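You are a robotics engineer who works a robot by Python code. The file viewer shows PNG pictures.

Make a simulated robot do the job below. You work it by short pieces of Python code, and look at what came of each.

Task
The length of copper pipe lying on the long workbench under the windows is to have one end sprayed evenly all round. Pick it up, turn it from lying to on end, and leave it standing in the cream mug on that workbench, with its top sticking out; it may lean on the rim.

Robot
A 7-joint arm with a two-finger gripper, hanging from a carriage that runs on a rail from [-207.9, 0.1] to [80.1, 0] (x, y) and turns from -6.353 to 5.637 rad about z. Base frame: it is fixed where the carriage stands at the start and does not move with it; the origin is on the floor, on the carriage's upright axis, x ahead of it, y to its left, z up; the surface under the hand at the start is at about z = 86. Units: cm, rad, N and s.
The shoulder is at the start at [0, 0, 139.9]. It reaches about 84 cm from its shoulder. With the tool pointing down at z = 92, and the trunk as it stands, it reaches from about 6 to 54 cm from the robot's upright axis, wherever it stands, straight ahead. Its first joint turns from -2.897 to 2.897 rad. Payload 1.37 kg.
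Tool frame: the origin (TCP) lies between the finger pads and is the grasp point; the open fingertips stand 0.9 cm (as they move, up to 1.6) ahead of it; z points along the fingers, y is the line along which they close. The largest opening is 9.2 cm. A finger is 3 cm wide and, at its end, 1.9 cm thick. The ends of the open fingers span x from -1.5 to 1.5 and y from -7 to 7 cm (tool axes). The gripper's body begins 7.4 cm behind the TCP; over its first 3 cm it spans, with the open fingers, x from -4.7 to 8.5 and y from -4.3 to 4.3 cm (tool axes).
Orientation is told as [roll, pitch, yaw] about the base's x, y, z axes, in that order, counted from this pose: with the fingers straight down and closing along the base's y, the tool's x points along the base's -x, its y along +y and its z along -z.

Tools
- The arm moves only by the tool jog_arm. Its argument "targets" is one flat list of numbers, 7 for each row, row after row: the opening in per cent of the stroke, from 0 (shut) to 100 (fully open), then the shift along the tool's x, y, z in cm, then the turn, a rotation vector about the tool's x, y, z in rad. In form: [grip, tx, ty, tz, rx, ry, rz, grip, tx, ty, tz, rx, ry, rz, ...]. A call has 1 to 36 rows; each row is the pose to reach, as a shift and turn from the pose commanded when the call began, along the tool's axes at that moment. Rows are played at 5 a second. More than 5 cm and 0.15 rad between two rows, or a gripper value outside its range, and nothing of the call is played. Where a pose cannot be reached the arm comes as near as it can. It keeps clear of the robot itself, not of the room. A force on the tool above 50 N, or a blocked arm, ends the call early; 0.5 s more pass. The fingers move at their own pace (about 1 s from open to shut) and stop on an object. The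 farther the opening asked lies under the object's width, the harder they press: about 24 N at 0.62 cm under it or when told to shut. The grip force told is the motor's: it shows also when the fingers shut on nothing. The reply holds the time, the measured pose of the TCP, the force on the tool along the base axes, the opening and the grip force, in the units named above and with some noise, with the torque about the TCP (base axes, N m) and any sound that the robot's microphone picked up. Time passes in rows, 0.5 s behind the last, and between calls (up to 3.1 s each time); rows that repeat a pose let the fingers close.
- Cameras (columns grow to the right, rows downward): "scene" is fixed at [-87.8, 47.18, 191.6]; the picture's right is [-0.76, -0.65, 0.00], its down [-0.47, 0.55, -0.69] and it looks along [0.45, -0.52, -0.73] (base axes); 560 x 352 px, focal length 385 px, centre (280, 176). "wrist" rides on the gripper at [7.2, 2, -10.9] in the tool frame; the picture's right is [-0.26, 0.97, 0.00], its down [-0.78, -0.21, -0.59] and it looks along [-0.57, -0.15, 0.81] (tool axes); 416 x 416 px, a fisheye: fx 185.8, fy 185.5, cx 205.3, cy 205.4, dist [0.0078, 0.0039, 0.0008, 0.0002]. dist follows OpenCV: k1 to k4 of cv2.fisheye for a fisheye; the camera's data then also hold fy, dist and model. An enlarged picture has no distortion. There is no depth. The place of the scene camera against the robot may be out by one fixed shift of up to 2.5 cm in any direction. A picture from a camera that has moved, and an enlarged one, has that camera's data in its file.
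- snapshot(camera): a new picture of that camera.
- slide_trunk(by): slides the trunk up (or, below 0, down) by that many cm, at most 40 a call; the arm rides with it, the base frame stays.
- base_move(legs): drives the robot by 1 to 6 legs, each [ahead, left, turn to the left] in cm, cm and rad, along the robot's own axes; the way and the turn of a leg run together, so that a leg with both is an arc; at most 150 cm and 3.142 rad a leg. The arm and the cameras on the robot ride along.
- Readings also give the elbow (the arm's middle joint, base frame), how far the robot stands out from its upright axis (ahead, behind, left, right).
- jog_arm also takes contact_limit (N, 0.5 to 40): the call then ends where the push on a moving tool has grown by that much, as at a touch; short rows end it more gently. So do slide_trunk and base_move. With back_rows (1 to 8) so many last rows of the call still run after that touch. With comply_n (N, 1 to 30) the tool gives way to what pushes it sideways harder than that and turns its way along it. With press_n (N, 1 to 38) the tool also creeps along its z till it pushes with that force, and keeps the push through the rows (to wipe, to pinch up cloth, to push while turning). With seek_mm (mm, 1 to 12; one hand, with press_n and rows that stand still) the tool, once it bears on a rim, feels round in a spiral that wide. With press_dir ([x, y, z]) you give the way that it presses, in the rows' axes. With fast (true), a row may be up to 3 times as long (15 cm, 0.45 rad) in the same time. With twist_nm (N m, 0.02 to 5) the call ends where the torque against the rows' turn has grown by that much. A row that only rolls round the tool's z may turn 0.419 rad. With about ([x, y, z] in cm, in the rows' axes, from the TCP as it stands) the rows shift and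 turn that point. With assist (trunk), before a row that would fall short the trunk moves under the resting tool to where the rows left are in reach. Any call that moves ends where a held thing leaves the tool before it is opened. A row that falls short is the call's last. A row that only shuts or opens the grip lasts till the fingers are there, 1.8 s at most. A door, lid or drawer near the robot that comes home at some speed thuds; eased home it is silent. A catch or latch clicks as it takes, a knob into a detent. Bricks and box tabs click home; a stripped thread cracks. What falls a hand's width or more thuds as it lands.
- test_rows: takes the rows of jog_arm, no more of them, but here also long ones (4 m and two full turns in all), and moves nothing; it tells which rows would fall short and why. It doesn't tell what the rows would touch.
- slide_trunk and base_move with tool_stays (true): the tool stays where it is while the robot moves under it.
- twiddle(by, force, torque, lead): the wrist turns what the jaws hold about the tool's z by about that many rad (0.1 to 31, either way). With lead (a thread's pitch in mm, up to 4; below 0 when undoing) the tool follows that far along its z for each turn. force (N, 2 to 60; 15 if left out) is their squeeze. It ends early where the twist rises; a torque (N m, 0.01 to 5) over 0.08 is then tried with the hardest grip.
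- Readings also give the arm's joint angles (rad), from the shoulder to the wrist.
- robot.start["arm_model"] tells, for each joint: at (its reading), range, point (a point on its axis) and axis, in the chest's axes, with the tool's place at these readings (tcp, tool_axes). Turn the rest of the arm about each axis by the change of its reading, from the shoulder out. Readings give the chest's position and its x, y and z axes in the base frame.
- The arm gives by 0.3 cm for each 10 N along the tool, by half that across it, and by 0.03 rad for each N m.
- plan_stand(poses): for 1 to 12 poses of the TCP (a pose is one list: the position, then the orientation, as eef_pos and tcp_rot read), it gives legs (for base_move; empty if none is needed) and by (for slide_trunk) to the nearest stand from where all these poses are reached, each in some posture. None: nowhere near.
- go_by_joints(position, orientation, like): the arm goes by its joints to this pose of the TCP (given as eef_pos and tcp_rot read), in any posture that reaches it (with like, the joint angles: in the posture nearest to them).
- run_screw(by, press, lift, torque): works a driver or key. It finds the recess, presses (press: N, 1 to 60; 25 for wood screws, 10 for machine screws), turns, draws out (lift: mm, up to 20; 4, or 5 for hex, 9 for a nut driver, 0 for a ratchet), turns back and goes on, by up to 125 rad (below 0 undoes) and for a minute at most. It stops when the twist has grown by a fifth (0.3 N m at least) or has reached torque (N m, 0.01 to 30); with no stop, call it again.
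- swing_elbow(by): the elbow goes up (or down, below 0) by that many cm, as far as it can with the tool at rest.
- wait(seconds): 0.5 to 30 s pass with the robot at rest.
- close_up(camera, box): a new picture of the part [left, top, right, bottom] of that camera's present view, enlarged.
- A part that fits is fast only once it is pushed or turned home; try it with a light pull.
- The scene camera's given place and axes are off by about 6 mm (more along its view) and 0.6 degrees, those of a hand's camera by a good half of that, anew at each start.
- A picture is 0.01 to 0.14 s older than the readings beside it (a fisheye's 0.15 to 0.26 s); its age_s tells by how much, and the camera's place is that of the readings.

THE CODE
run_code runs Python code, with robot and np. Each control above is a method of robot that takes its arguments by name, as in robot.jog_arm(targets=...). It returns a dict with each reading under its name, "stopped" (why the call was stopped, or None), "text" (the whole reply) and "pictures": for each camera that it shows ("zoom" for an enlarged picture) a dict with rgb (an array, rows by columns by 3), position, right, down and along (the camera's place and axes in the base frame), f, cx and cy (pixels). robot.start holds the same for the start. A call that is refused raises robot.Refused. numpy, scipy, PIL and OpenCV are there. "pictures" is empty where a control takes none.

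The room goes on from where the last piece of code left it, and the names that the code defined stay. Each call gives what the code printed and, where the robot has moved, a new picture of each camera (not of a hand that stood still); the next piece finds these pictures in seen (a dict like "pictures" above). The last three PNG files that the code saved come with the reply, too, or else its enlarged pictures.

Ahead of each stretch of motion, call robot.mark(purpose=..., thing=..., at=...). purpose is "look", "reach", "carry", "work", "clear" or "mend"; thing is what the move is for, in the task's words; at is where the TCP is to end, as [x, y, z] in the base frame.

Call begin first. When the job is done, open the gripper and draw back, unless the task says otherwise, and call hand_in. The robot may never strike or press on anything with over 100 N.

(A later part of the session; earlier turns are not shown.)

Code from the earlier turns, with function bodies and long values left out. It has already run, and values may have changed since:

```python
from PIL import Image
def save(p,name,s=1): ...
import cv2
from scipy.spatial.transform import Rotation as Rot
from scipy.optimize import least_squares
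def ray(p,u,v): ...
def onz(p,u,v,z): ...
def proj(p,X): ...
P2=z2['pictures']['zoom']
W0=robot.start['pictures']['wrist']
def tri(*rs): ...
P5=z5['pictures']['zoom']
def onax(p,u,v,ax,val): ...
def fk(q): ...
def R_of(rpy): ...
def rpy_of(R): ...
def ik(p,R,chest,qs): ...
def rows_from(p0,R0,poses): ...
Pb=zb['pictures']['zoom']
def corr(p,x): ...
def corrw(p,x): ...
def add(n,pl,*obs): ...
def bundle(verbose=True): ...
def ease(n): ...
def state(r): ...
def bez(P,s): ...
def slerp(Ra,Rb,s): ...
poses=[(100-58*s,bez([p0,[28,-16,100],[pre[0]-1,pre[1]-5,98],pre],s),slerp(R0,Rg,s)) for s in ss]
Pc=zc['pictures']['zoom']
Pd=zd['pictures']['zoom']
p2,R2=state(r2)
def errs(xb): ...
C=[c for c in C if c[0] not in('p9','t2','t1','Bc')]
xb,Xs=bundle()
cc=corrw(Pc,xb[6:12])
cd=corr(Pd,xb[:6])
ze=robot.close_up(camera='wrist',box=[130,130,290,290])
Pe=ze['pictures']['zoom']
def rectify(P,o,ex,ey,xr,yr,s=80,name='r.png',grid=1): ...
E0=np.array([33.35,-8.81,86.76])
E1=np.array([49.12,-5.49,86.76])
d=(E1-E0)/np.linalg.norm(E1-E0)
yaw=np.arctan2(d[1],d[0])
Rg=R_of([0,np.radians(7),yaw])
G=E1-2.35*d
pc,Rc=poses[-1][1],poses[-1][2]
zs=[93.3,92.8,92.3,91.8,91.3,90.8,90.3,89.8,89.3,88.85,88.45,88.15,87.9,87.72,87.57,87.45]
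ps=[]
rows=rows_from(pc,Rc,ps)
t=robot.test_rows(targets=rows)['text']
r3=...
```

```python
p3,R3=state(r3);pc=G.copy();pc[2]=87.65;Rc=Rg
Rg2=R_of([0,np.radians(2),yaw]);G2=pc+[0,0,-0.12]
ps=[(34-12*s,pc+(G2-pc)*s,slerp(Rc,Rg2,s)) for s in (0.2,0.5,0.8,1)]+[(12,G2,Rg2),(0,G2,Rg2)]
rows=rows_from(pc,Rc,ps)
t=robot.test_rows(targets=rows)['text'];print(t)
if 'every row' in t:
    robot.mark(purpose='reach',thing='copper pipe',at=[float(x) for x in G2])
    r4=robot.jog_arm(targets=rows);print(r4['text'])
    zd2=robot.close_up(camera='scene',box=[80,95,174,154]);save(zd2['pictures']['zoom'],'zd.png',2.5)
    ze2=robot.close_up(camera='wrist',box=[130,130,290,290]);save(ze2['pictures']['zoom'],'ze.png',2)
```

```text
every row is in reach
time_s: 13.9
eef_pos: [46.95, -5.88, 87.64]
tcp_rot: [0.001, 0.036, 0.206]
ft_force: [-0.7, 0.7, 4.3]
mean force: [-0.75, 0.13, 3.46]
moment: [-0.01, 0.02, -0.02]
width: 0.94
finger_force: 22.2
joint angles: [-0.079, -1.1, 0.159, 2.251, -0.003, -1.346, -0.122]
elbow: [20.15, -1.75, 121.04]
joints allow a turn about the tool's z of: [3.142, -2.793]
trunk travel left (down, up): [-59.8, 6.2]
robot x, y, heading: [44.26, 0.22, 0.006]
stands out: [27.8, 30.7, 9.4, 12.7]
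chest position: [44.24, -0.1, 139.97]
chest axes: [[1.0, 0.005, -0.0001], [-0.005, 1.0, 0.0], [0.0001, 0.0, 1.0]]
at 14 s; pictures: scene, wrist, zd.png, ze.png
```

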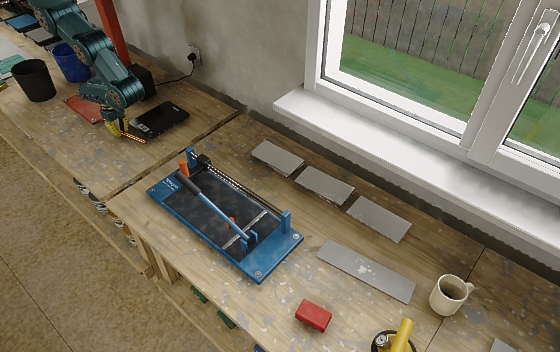

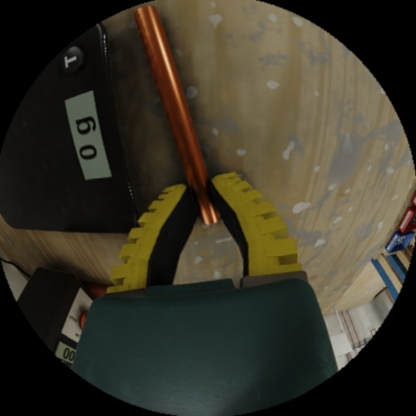

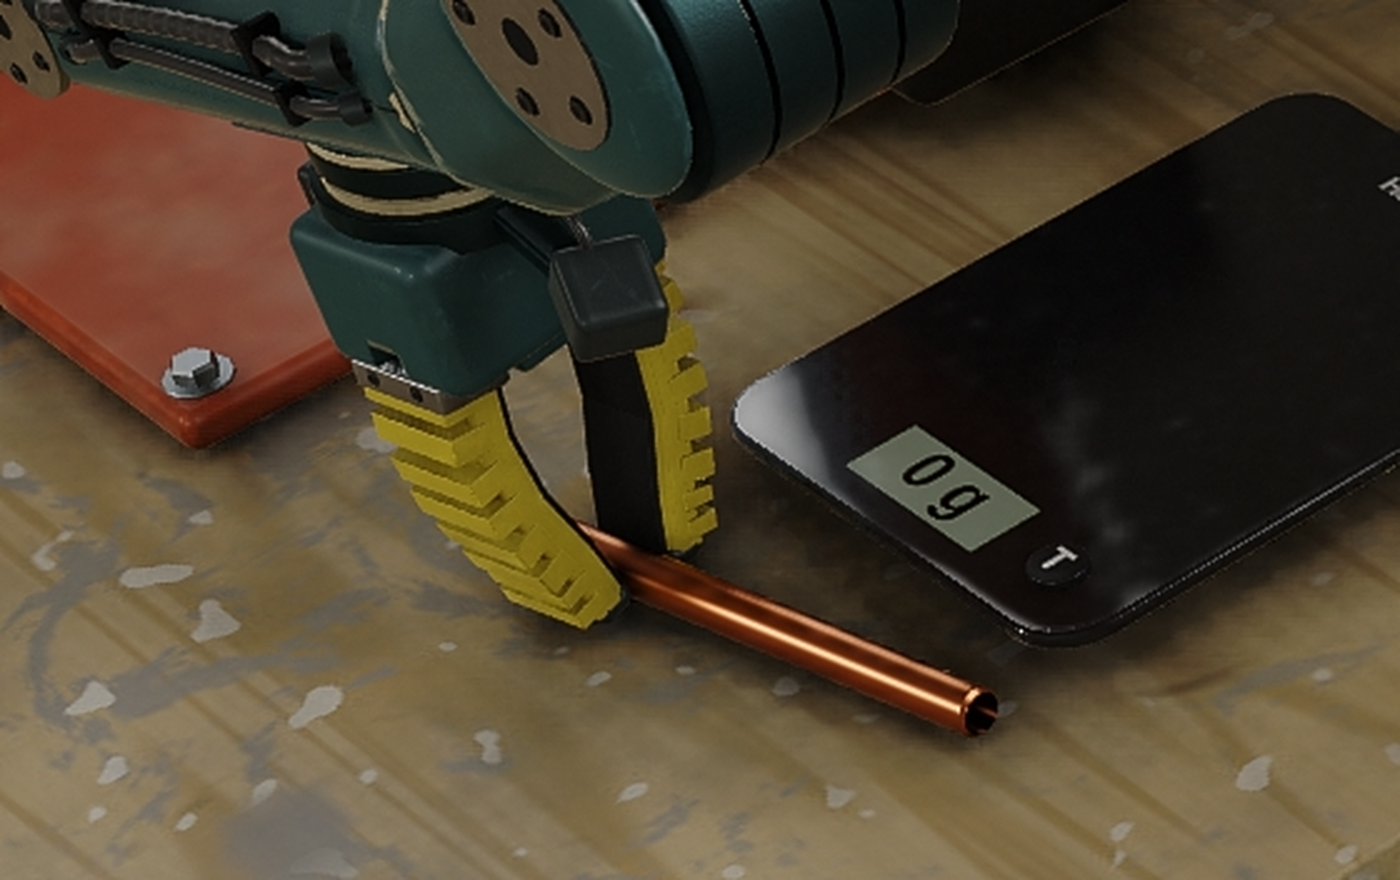

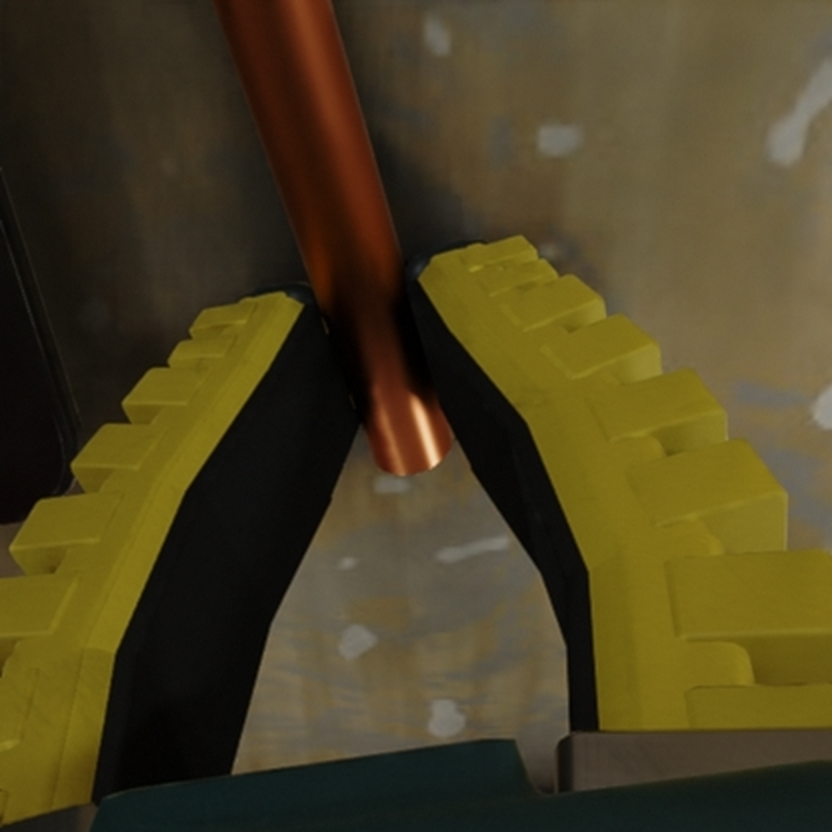

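```python
W4=seen['wrist']
robot.mark(purpose='carry',thing='copper pipe',at=[46.9,-5.9,93.1])
r5=robot.slide_trunk(by=5.5);print(r5['text'])
zd2=robot.close_up(camera='scene',box=[80,85,174,144]);save(zd2['pictures']['zoom'],'zd.png',2.5)
ze2=robot.close_up(camera='wrist',box=[130,130,290,290]);save(ze2['pictures']['zoom'],'ze.png',2)
```

```text
time_s: 15.5
eef_pos: [46.79, -5.96, 93.15]
tcp_rot: [0.001, 0.036, 0.206]
ft_force: [0.0, 1.3, -1.1]
moment: [0.03, -0.02, 0.01]
width: 0.82
finger_force: 21.2
joint angles: [-0.07, -1.105, 0.162, 2.258, -0.003, -1.353, -0.131]
elbow: [19.93, -1.9, 126.15]
trunk travel left (down, up): [-65.3, 0.7]
robot x, y, heading: [44.26, 0.22, 0.006]
stands out: [27.8, 30.7, 9.4, 12.7]
chest position: [44.31, 0.11, 144.95]
chest axes: [[1.0, 0.005, 0.0], [-0.005, 1.0, 0.0], [0.0, 0.0, 1.0]]
at 15 s; pictures: scene, wrist, zd.png, ze.png
```

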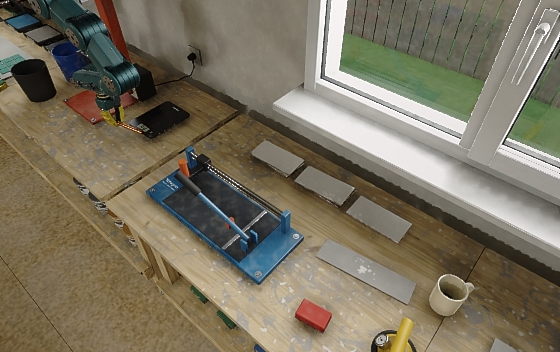

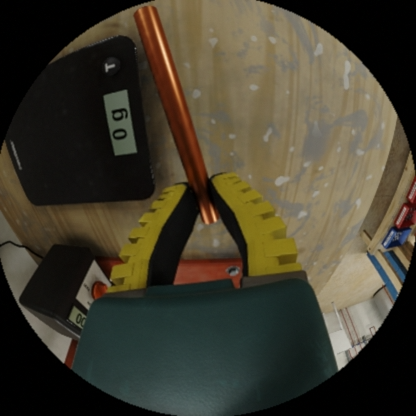

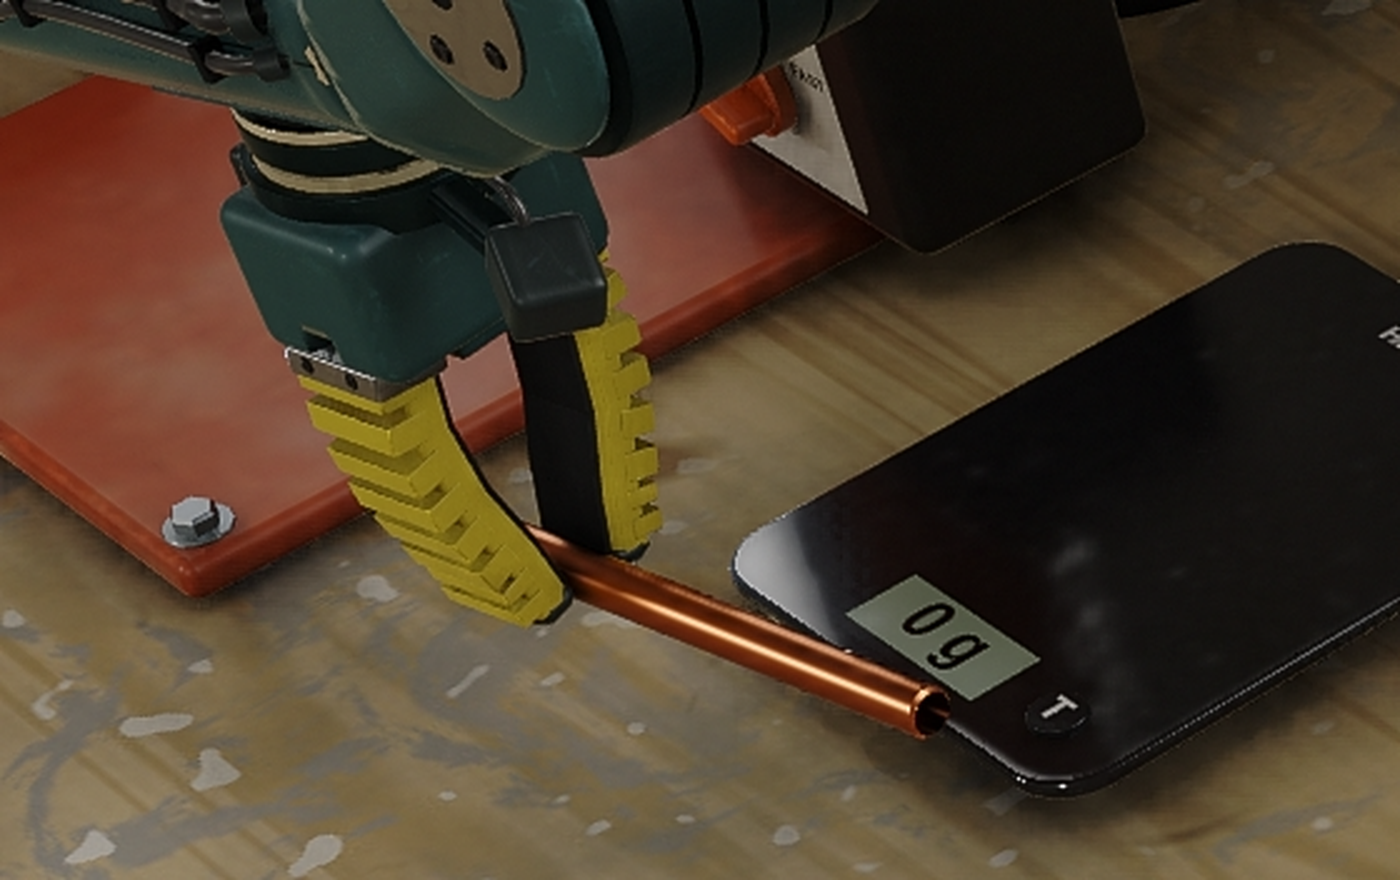

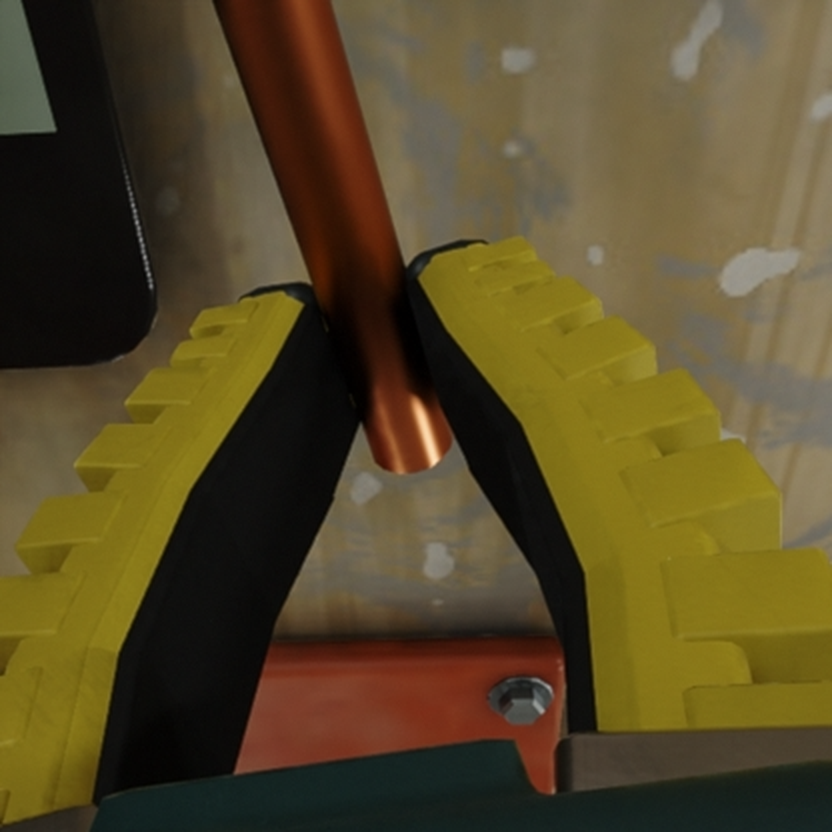

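```python
W5=seen['wrist'];p5,R5=state(r5);chest=np.array([44.28,0.1,145.45])
c2=corr(P2,xb[:6])
rimpx=[(211,130),(230,93),(272,81),(330,98),(372,140),(384,185),(365,220),(325,232),(270,218),(225,175)]
def circ(cam,px,z):
    pts=np.array([onz(cam,u,v,z) for u,v in px]);return least_squares(lambda c:np.hypot(pts[:,0]-c[0],pts[:,1]-c[1])-c[2],[*pts.mean(0)[:2],4]).x
for z in (95,95.5,96): print(z,circ(c2,rimpx,z))
print(circ(c2,[(164,225),(174,260),(205,294),(250,312),(285,309),(305,295)],86.3))
c5=corr(P5,xb[:6]);cb=corr(Pb,xb[:6])
piv=(onz(c5,790/2.5,655/2.5,88)+onz(c5,847/2.5,602/2.5,88))/2;print('piv',piv,'lever top',onax(cb,1105/2.5,290/2.5,1,piv[1]))
print('post',tri(ray(c5,1028/2.5,428/2.5),ray(corrw(W0,xb[6:12]),762/2.5,213/2.5)))
print('knob',[onax(cb,1172/2.5,145/2.5,0,x) for x in(-2,-1,0)])
Rc=Rg2;pc=G2+[0,0,5.5]
def Rtool(psi,pitch): return R_of([0,np.radians(2)-pitch,psi])
def planar(psi,Rr,z,c): return np.array([c[0]+Rr*np.cos(psi)+6.05*np.sin(psi),c[1]+Rr*np.sin(psi)-6.05*np.cos(psi),z])
sm=lambda s:(lambda t:t*t*(3-2*t))(np.clip(s,0,1))
psi0=0.075;psiF=np.radians(-151);Rr0=2.05
off=pc-planar(psi0,Rr0,pc[2],chest);print(off)
def path(s):
    a=1-(1-s)**1.9
    psi=psi0+(psiF-psi0)*a
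    p=planar(psi,Rr0+(56-Rr0)*(0.25*s+0.75*s**2.0),pc[2]+(113.5-pc[2])*(0.6*s+0.4*sm(s)),chest)+off*(1-s)
    return p,Rtool(psi+(yaw-psi0)*(1-sm(s*1.6)),np.pi/2*(0.25*s+0.75*s**1.7))
S=np.linspace(0,1,400);PP=[path(s) for s in S]
L=np.r_[0,np.cumsum([max(np.linalg.norm(b[0]-a[0])/28,Rot.from_matrix(a[1].T@b[1]).magnitude()) for a,b in zip(PP,PP[1:])])]
def trap(n,k):
    v=np.minimum(1,np.minimum(np.arange(1,n+1),np.arange(n,0,-1))/k);return np.cumsum(v)/v.sum()
ss=np.interp(trap(34,4)*L[-1],L,S);ps=[(0,*path(s)) for s in ss];print(L[-1]/31)
q=np.array(r5['joint angles']);tip=R5.T@(E0+[0,0,5.5]-p5);print(tip)
for i,(g,p,R) in enumerate(ps):
    q,e,pts=ik(p,R,chest,q)
    if i%2: print(i,p.round(1),(p+R@tip).round(1),q.round(2),round(e,2),pts[2].round(0),pts[3].round(0),pts[5].round(0))
q,e,pts=ik(p-[0,0,13.5],R,chest,q);print(q,e,pts[3])
rows=rows_from(pc,Rc,ps)
print(robot.test_rows(targets=rows+rows_from(pc,Rc,[(0,p-[0,0,14],R)]))['text'])
```

```text
95 [-90.039 -22.976   4.   ]
95.5 [-90.028 -22.62    3.979]
96 [-90.017 -22.264   3.958]
[-90.024 -22.553   3.755]
piv [-35.515   0.391  88.   ] lever top [-2.501  0.391 99.959]
post (array([-39.944, -11.788,  97.36 ]), [0.06, 0.06])
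knob [array([ -2.   ,  -2.882, 102.537]), array([ -1.   ,  -3.449, 101.501]), array([  0.   ,  -4.015, 100.464])]
[ 0.043 -0.195  0.   ]
0.1207982438318337
[13.698 -0.042  1.384]
1 [46.5 -6.2 93.3] [32.9 -7.8 92.2] [ 0.05 -1.09  0.16  2.25 -0.   -1.35 -0.17] 0.0 [ 30.   1. 138.] [ 20.   1. 126.] [ 47.  -6. 116.]
3 [45.9 -6.6 93.8] [32.3 -5.4 92.5] [ 0.27 -1.09  0.17  2.27 -0.   -1.35 -0.18] 0.0 [ 31.   4. 138.] [ 21.   7. 126.] [ 46.  -7. 116.]
5 [45.2 -7.3 94.6] [32.3 -2.9 92.8] [ 0.52 -1.1   0.18  2.29  0.01 -1.34 -0.19] 0.0 [ 32.   7. 138.] [ 23.  12. 126.] [ 45.  -7. 117.]
7 [44.5 -8.  95.5] [33.1 -0.8 93.1] [ 0.76 -1.1   0.19  2.32  0.02 -1.33 -0.19] 0.0 [ 34.  10. 138.] [ 27.  17. 126.] [ 43.  -7. 118.]
9 [43.7 -9.  96.5] [34.4  0.6 93.4] [ 0.99 -1.1   0.2   2.34  0.02 -1.31 -0.19] 0.0 [ 37.  12. 138.] [ 31.  20. 126.] [ 42.  -7. 119.]
11 [ 42.5 -10.3  97.7] [35.8  1.1 93.7] [ 1.21 -1.1   0.22  2.37  0.03 -1.29 -0.17] 0.0 [ 39.  13. 138.] [ 36.  22. 126.] [ 40.  -7. 120.]
13 [ 40.9 -11.7  98.9] [37.   0.6 94.1] [ 1.41 -1.1   0.23  2.39  0.04 -1.26 -0.14] 0.0 [ 42.  14. 138.] [ 40.  23. 126.] [ 39.  -6. 120.]
15 [ 38.6 -13.2 100.3] [37.7 -0.8 94.5] [ 1.6  -1.08  0.24  2.41  0.04 -1.23 -0.11] 0.0 [ 45.  14. 138.] [ 45.  23. 125.] [ 38.  -6. 121.]
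17 [ 35.5 -14.7 101.9] [37.3 -3.  94.9] [ 1.78 -1.06  0.25  2.42  0.03 -1.18 -0.06] 0.0 [ 47.  13. 138.] [ 49.  22. 124.] [ 37.  -5. 122.]
19 [ 31.5 -16.1 103.6] [35.3 -5.8 95.3] [ 1.96 -1.01  0.27  2.41  0.01 -1.12 -0.02] 0.0 [ 49.  12. 137.] [ 52.  20. 123.] [ 36.  -5. 123.]
21 [ 26.2 -17.1 105.5] [31.5 -8.8 95.8] [ 2.14 -0.93  0.29  2.38 -0.   -1.05  0.  ] 0.0 [ 51.  11. 136.] [ 55.  16. 122.] [ 34.  -5. 123.]
23 [ 19.9 -17.6 107.5] [ 25.4 -11.6  96.4] [ 2.31 -0.82  0.3   2.31 -0.   -0.96  0.  ] 0.0 [ 52.   9. 135.] [ 55.  12. 120.] [ 31.  -5. 122.]
25 [ 13.4 -17.9 109.2] [ 18.2 -13.8  97. ] [ 2.44 -0.69  0.3   2.21 -0.   -0.83  0.  ] 0.0 [ 52.   6. 133.] [ 54.   8. 118.] [ 28.  -6. 121.]
27 [  6.8 -18.2 110.8] [ 10.3 -15.7  97.7] [ 2.54 -0.53  0.28  2.07 -0.   -0.67  0.  ] 0.0 [ 51.   5. 132.] [ 51.   5. 116.] [ 24.  -7. 120.]
29 [  0.2 -19.  112.2] [  2.  -17.9  98.6] [ 2.61 -0.34  0.25  1.88 -0.   -0.46  0.  ] 0.0 [ 49.   3. 131.] [ 47.   2. 115.] [ 19.  -8. 118.]
31 [ -5.4 -20.7 113.2] [ -5.4 -20.7  99.4] [ 2.63 -0.15  0.19  1.67  0.   -0.24 -0.  ] 0.0 [ 46.   1. 130.] [ 43.  -1. 115.] [ 14. -10. 115.]
33 [ -7.6 -21.8 113.5] [ -8.4 -22.2  99.8] [ 2.64 -0.05  0.16  1.56  0.   -0.14 -0.  ] 0.0 [ 45.   0. 130.] [ 40.  -2. 115.] [ 12. -11. 114.]
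[ 2.636  0.177 -0.058  1.063 -0.     0.354  0.   ] 0.00027360607398645197 [ 37.21   -3.816 115.052]
every row is in reach
at 15 s; pictures: scene, wrist
```

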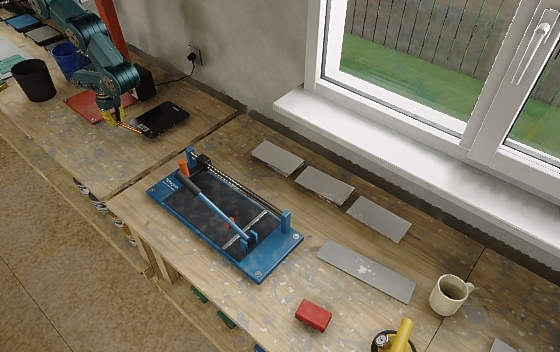

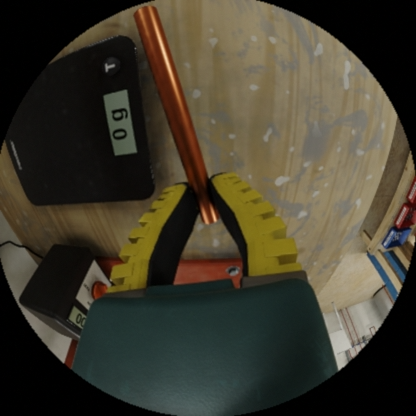

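```python
def path(s):
    a=1-(1-s)**1.6
    psi=psi0+(psiF-psi0)*a
    p=planar(psi,Rr0+(56.7-Rr0)*(0.25*s+0.75*s**2.0),pc[2]+(115-pc[2])*(0.45*s+0.55*sm(s)),chest)+off*(1-s)
    return p,Rtool(psi+(yaw-psi0)*(1-sm(s*1.6)),np.pi/2*(0.25*s+0.75*s**1.7))
PP=[path(s) for s in S]
L=np.r_[0,np.cumsum([max(np.linalg.norm(b[0]-a[0])/30,Rot.from_matrix(a[1].T@b[1]).magnitude()) for a,b in zip(PP,PP[1:])])]
ss=np.interp(trap(33,4)*L[-1],L,S);ps=[(0,*path(s)) for s in ss]
q=np.array(r5['joint angles']);em=0;cl=99
for i,(g,p,R) in enumerate(ps):
    q,e,pts=ik(p,R,chest,q);em=max(em,e);tp=p+R@tip
    cl=min(cl,np.linalg.norm(tp-np.clip(tp,[-42,-14.5,86],[6,-9,98])))
print(em,cl,L[-1]/30)
rows=rows_from(pc,Rc,ps)
t=robot.test_rows(targets=rows)['text'];print(t)
if 'every row' in t and cl>5 and em<0.1:
    robot.mark(purpose='carry',thing='copper pipe',at=[float(x) for x in ps[-1][1]])
    r6=robot.jog_arm(targets=rows);print(ps[-1]);print(r6['text']);p6,R6=state(r6);print(R6)
```

```text
0.00011787979283289021 4.721926090203084 0.12065910323028846
every row is in reach
at 15 s; pictures: scene, wrist
```

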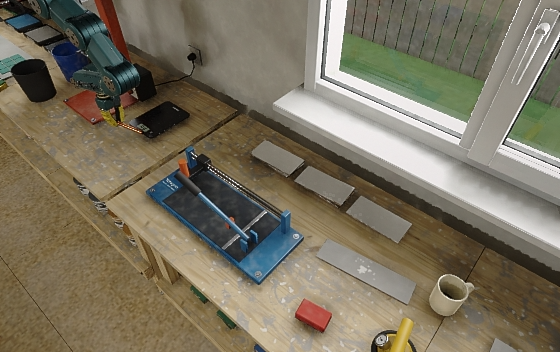

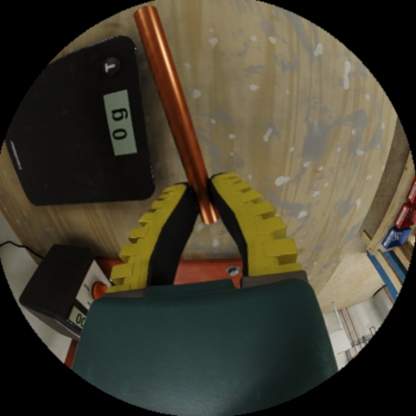

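```python
robot.mark(purpose='carry',thing='copper pipe',at=[float(x) for x in ps[-1][1]])
r6=robot.jog_arm(targets=rows);print(ps[-1]);print(r6['text']);p6,R6=state(r6);print(R6)
pc,Rc=ps[-1][1],ps[-1][2]
```

```text
(0, array([ -8.244, -22.097, 115.   ]), array([[ 0.031,  0.485, -0.874],
       [ 0.017, -0.875, -0.485],
       [-0.999,  0.   , -0.035]]))
time_s: 17.2
eef_pos: [45.89, -7.07, 94.58]
tcp_rot: [0.0, -0.032, -0.244]
ft_force: [0.5, -0.5, 0.4]
moment: [0.0, -0.02, 0.0]
width: 0.03
finger_force: 16.3
joint angles: [0.422, -1.112, 0.188, 2.3, 0.007, -1.344, -0.178]
elbow: [22.12, 9.97, 125.93]
joints allow a turn about the tool's z of: [3.142, -2.793]
trunk travel left (down, up): [-64.9, 1.1]
robot x, y, heading: [44.26, 0.22, 0.006]
stands out: [27.8, 29.4, 16.4, 12.7]
chest position: [44.32, 0.12, 144.93]
chest axes: [[1.0, 0.0049, 0.0001], [-0.0049, 1.0, 0.0001], [-0.0001, -0.0001, 1.0]]
stopped in row 6: the held thing left the tool; the commanded pose is now the measured one
[[-0.97   0.242  0.031]
 [ 0.241  0.97  -0.008]
 [-0.032  0.    -0.999]]
at 17 s; pictures: scene, wrist
```

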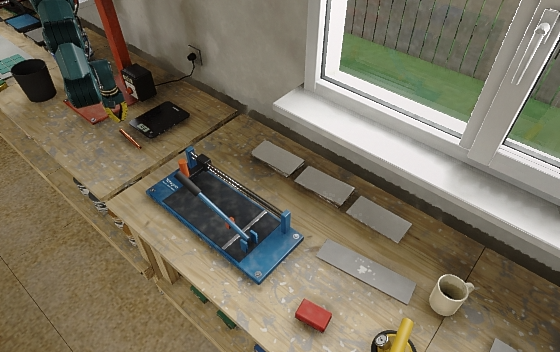

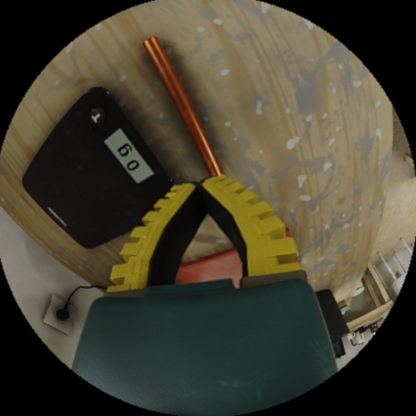

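```python
W6=seen['wrist'];S6=seen['scene']
def wz(box):
    w=robot.snapshot(camera='wrist')['pictures']['wrist'];p=robot.close_up(camera='wrist',box=box)['pictures']['zoom'];p['B']=np.stack([w['right'],w['down'],w['along']],1);return p
Pf=robot.close_up(camera='scene',box=[80,95,174,154])['pictures']['zoom'];save(Pf,'zf.png',2.5)
Pg=wz([165,155,235,225]);save(Pg,'zg.png',2.5)
im=np.hstack([np.asarray(w['rgb'])[0:300,100:310] for w in (W4,W5,W6)]).astype(np.uint8)
Image.fromarray(im).resize((630*3,900),Image.LANCZOS).save('cmp.png')
```

```text
at 17 s; pictures: zf.png, zg.png, cmp.png
```

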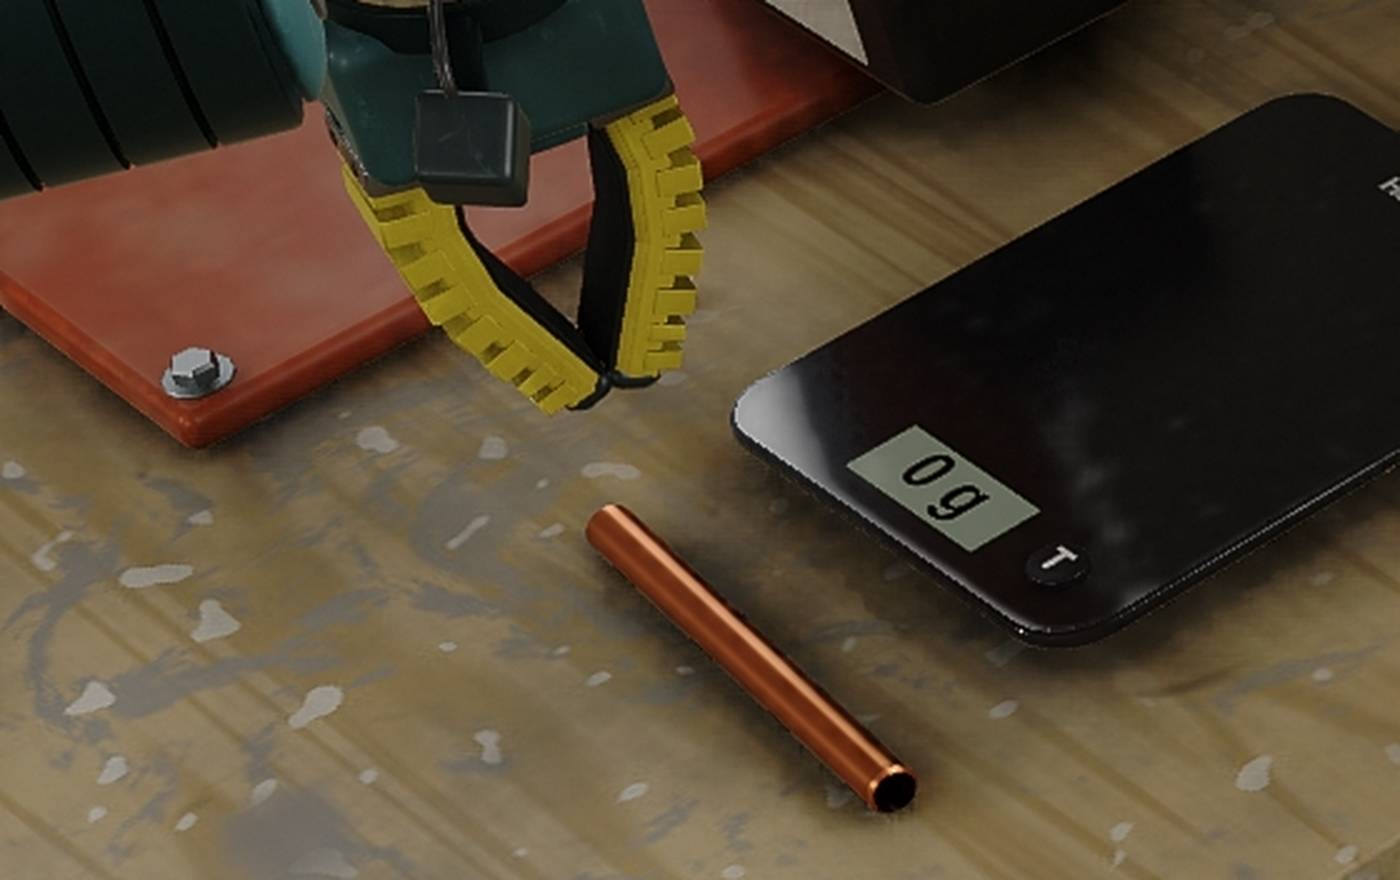

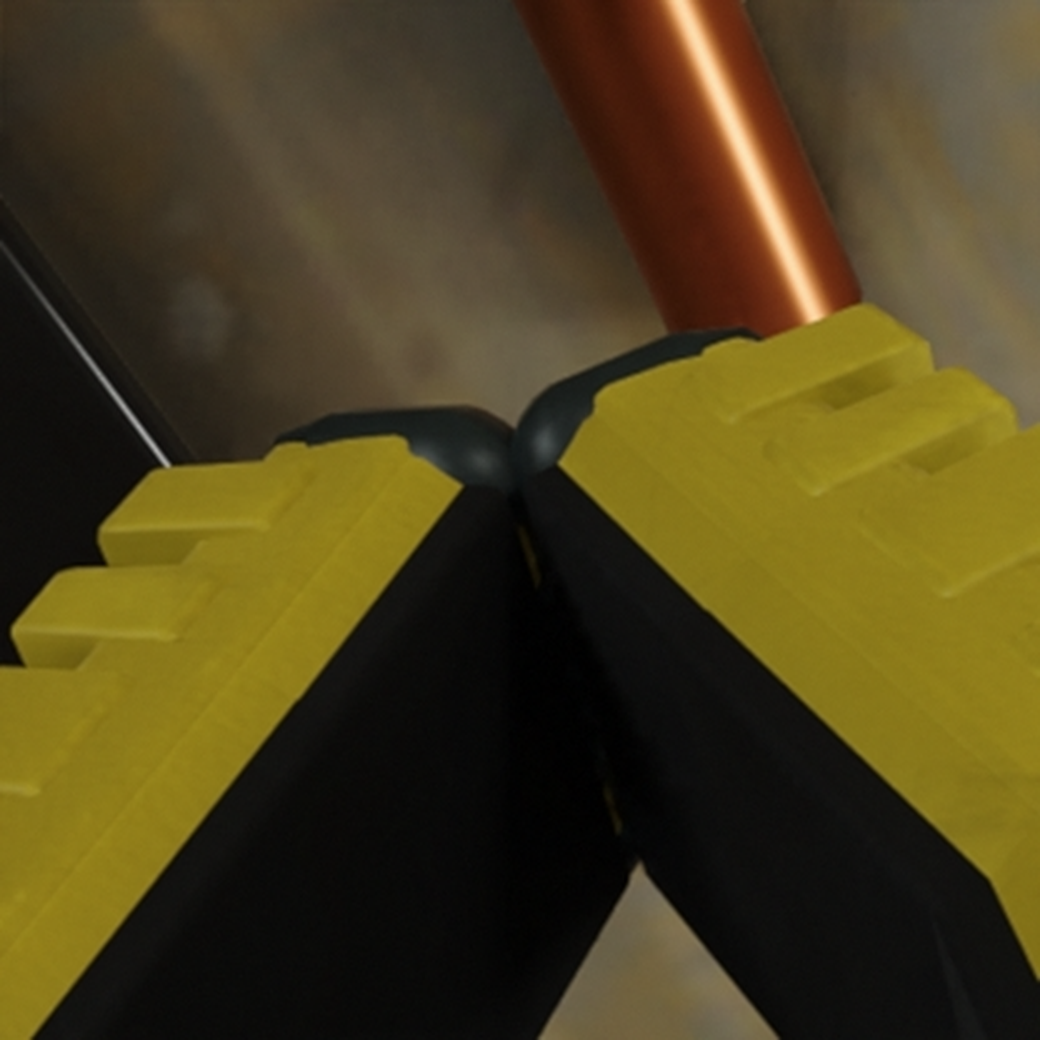

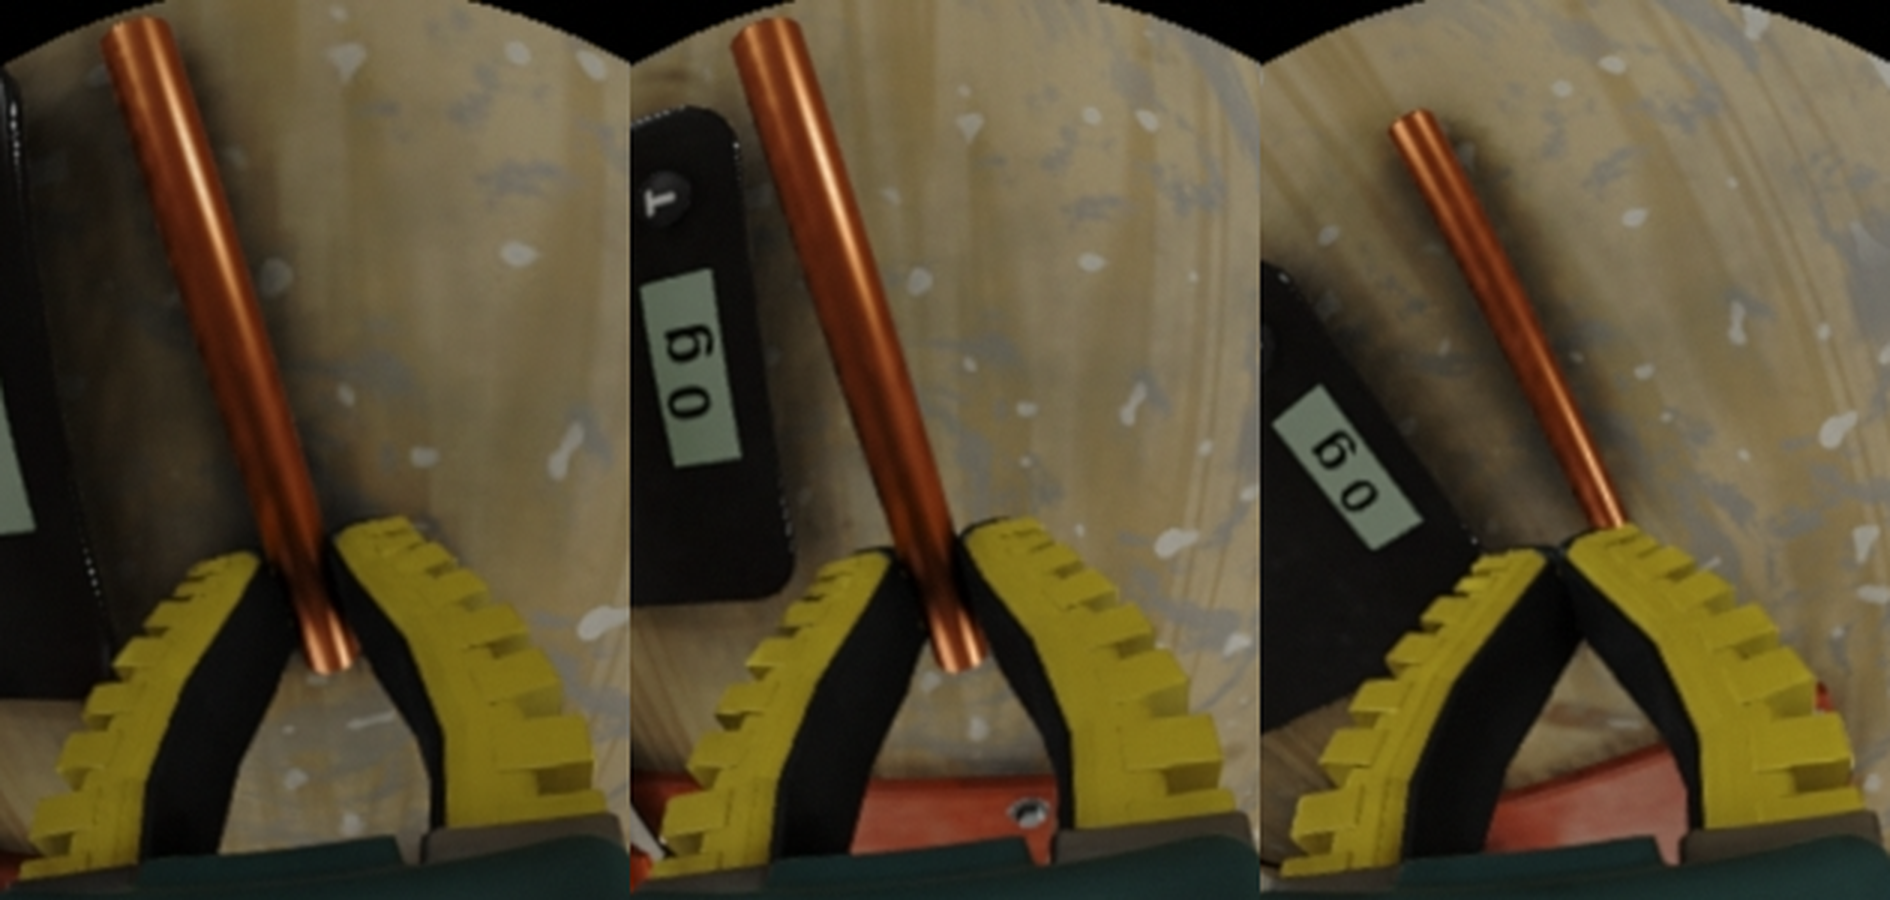

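```python
cf=corr(Pf,xb[:6]);cg=corrw(Pg,xb[6:12]);cw6=corrw(W6,xb[6:12])
for n,s,w in [('rib-',(682,366),(134,468)),('in-',(617,372),(464,485)),('cap',(607,381),(514,455)),('rib+',(552,415),(868,304)),('in+',(598,376),(558,464)),('capo-',(659,377),(277,438)),('capo+',(570,407),(760,338))]:
    X,e=tri(ray(cf,s[0]/2.5,s[1]/2.5),ray(cg,w[0]/2.5,w[1]/2.5));print(n,R6.T@(X-p6),e)
N0=onz(cf,894/2.5,789/2.5,86.76);N1=onz(cf,606/2.5,523/2.5,86.76);print(N0,N1,np.linalg.norm(N1-N0),onz(cw6,100+(1411-1260)/3,121/3,86.76))
Ph=wz([130,130,290,290]);ch=corrw(Ph,xb[6:12])
rectify(ch,p6+1.25*R6[:,0],R6[:,1],R6[:,2],(-5,5),(-5,3),s=110,name='r1.png')
rectify(cf,p6+1.25*R6[:,0],R6[:,1],R6[:,2],(-5,5),(-8,3),s=90,name='r2.png')
Pk=ze2['pictures']['zoom'];Pk['B']=np.stack([W5['right'],W5['down'],W5['along']],1)
rectify(corrw(Pk,xb[6:12]),p5+1.25*R5[:,0],R5[:,1],R5[:,2],(-5,5),(-5,3),s=110,name='r3.png')
```

```text
rib- [ 1.733 -1.962  0.653] [0.02, 0.02]
in- [ 1.404 -0.354  0.337] [0.04, 0.04]
cap [ 1.425 -0.062  0.482] [0.08, 0.08]
rib+ [1.599 1.675 0.798] [0.04, 0.04]
in+ [1.477 0.147 0.192] [0.05, 0.05]
capo- [ 1.627 -1.292  0.815] [0.01, 0.01]
capo+ [1.569 1.149 0.775] [0.04, 0.04]
[32.584 -5.419 86.76 ] [48.654 -6.833 86.76 ] 16.132730492709037 [32.527 -5.379 86.76 ]
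at 17 s; pictures: r1.png, r2.png, r3.png
```

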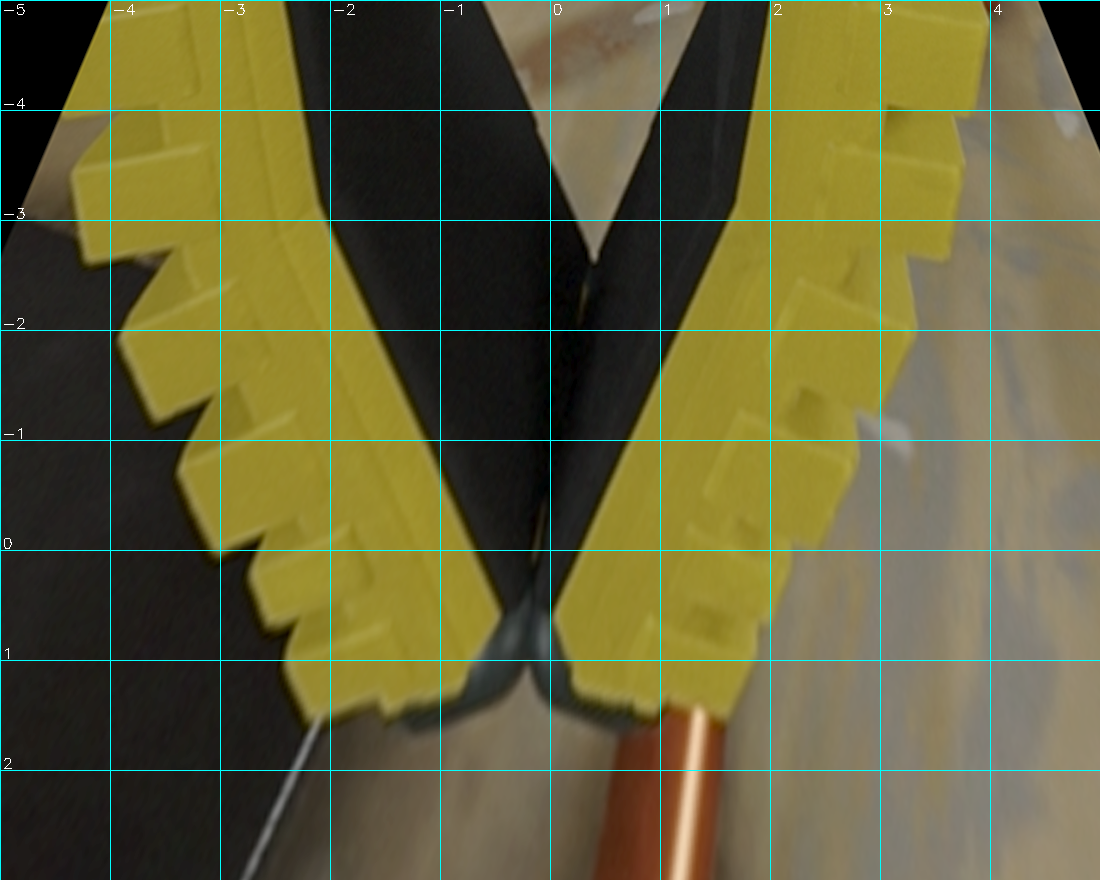

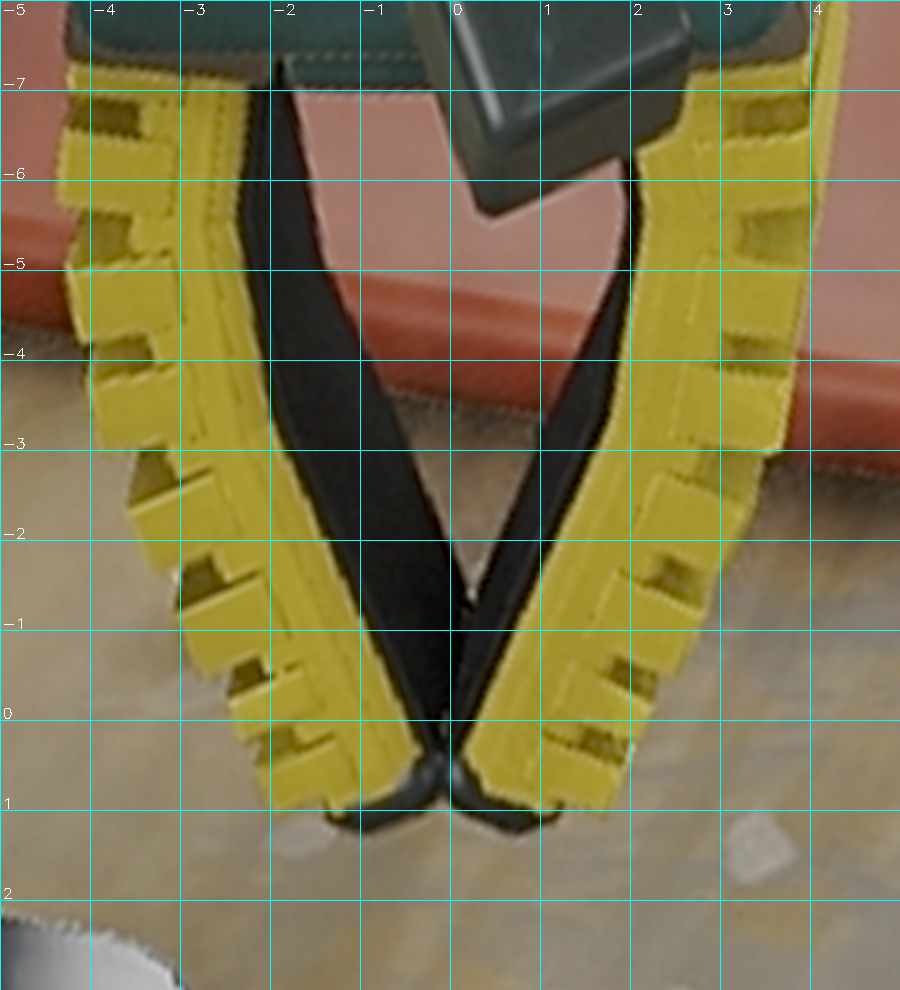

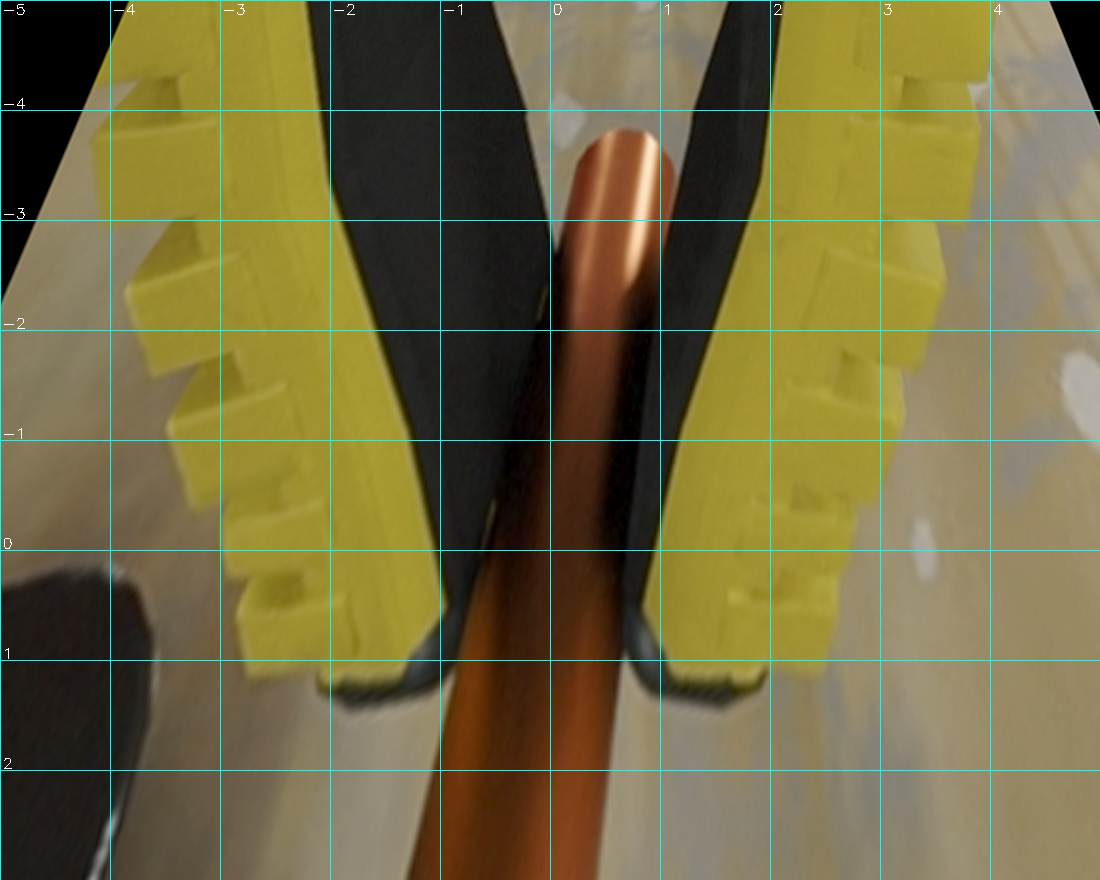

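```python
N0=np.array([32.57,-5.39,86.85]);N1=np.array([48.6,-6.8,86.85]);d=(N1-N0)/np.linalg.norm(N1-N0);yaw=np.arctan2(d[1],d[0])
A=np.radians(47);Rg=R_of([0,-A,yaw]);G=N0+3.3*d;G[2]=87.9;print(G,yaw)
chest=np.array(r6['chest position'])+[0,0,0.3]
pre=G+[0,0,2.6]-1.2*d;Rpre=R_of([0,-np.radians(45),yaw])
def pathA(s):
    return bez([p6,p6+[-3,-0.6,0],pre+[1,0,2.5],pre],s),slerp(R6,Rpre,s)
def timed(path,q,n,k=3,lin=30,ns=80):
    S=np.linspace(0,1,ns)**1.5;PP=[path(s) for s in S];Q=[];E=[];PTS=[]
    for p,R in PP:
        q,e,pts=ik(p,R,chest,q);Q.append(q);E.append(e);PTS.append(pts)
    L=np.r_[0,np.cumsum([max(np.linalg.norm(b[0]-a[0])/lin,Rot.from_matrix(a[1].T@b[1]).magnitude(),0.8*np.abs(qa-qb).max()) for a,b,qa,qb in zip(PP,PP[1:],Q,Q[1:])])]
    ss=np.interp(trap(n,k)*L[-1],L,S)
    for s in ss[1::3].tolist()+[1.0]:
        i=np.argmin(abs(S-s));print(round(s,2),PP[i][0].round(1),Q[i].round(2),round(E[i],2),PTS[i][2].round(0),PTS[i][3].round(0),PTS[i][5].round(0))
    print('per row',L[-1]/(n-k+1),'err',max(E));return ss,q
ss,qe=timed(pathA,np.array(r6['joint angles']),22)
ps=[(36*min(1,(i+1)/6),*pathA(s)) for i,s in enumerate(ss)]
rows=rows_from(p6,R6,ps)
print(ik(G,Rg,chest,qe))
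print(robot.test_rows(targets=rows+rows_from(p6,R6,[(36,G-[0,0,0.3],Rg)]))['text'])
```

```text
[35.857 -5.679 87.9  ] -0.08773427385314664
0.05 [45.5 -7.1 94.6] [ 0.57 -1.11  0.18  2.3   0.02 -1.31 -0.33] 0.0 [ 33.   8. 138.] [ 24.  13. 126.] [ 44.  -7. 117.]
0.14 [44.4 -7.2 94.5] [ 1.01 -1.09  0.19  2.3   0.1  -1.31 -0.81] 0.0 [ 37.  12. 138.] [ 32.  20. 126.] [ 41.  -7. 117.]
0.22 [43.4 -7.1 94.4] [ 1.47 -1.04  0.21  2.28  0.2  -1.41 -1.29] 0.0 [ 43.  13. 137.] [ 42.  22. 124.] [ 39.  -6. 116.]
0.34 [41.9 -6.9 94.1] [ 1.94 -0.94  0.24  2.23  0.28 -1.59 -1.75] 0.0 [ 49.  12. 136.] [ 52.  19. 122.] [ 36.  -6. 115.]
0.55 [38.8 -6.4 93.3] [ 2.44 -0.74  0.28  2.06  0.34 -1.89 -2.22] 0.0 [ 52.   7. 134.] [ 55.   9. 118.] [ 29.  -5. 113.]
0.75 [36.5 -5.9 92.2] [ 2.64 -0.72  0.59  1.66  0.36 -2.01 -2.44] 0.0 [ 53.   5. 133.] [ 52.   4. 118.] [ 24.  -5. 111.]
0.93 [35.  -5.6 91. ] [ 2.73 -0.72  0.93  1.16  0.36 -2.01 -2.59] 0.0 [ 54.   4. 134.] [ 48.   2. 119.] [ 20.  -4. 108.]
1.0 [34.7 -5.6 90.5] [ 2.75 -0.67  0.99  0.99  0.37 -2.01 -2.63] 0.0 [ 53.   4. 133.] [ 46.   1. 119.] [ 19.  -4. 106.]
per row 0.12772259955576806 err 0.00012213767092482538
(array([ 2.741, -0.606,  0.91 ,  0.913,  0.378, -1.949, -2.648]), np.float64(2.9264322969823865e-05), array([[ 44.32 ,   0.12 , 155.06 ],
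       [ 44.32 ,   0.12 , 145.23 ],
       [ 52.495,   3.581, 132.416],
       [ 45.121,   0.46 , 118.598],
       [ 38.194,  -2.474, 112.07 ],
       [ 19.609,  -4.25 , 103.107],
       [ 24.71 ,  -4.699,  98.333]]))
every row is in reach
at 17 s; pictures: scene, wrist
```

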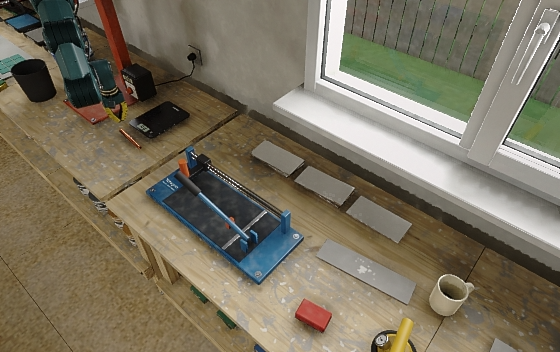

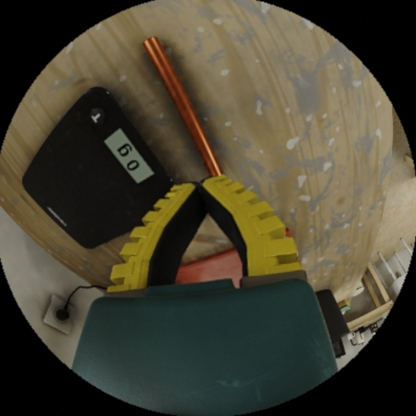

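```python
robot.mark(purpose='mend',thing='copper pipe',at=[float(x) for x in pre])
r7=robot.jog_arm(targets=rows);print(pre,rpy_of(Rpre));print(r7['text']);p7,R7=state(r7)
Pi=robot.close_up(camera='scene',box=[100,100,194,159])['pictures']['zoom'];save(Pi,'zi.png',2.5)
Pj=wz([130,130,290,290]);save(Pj,'zj.png',2)
print(proj(corrw(Pj,xb[6:12]),[N0,N1])*2)
```

```text
[34.662 -5.574 90.5  ] [ 0.    -0.785 -0.088]
time_s: 21.9
eef_pos: [34.54, -5.75, 90.39]
tcp_rot: [-0.004, -0.785, -0.084]
ft_force: [-0.1, -0.5, 0.0]
moment: [0.0, 0.01, 0.02]
width: 3.43
finger_force: 2.6
joint angles: [2.763, -0.651, 0.935, 1.045, 0.367, -2.032, -2.63]
elbow: [45.86, 0.57, 118.67]
joints allow a turn about the tool's z of: [5.585, -0.349]
trunk travel left (down, up): [-64.9, 1.1]
robot x, y, heading: [44.26, 0.22, 0.006]
stands out: [27.8, 31.1, 10.5, 14.4]
chest position: [44.3, 0.11, 144.93]
chest axes: [[1.0, 0.0049, -0.0002], [-0.0049, 1.0, 0.0], [0.0002, 0.0, 1.0]]
[[326.33  118.69 ]
 [450.205 340.624]]
at 22 s; pictures: scene, wrist, zi.png, zj.png
```

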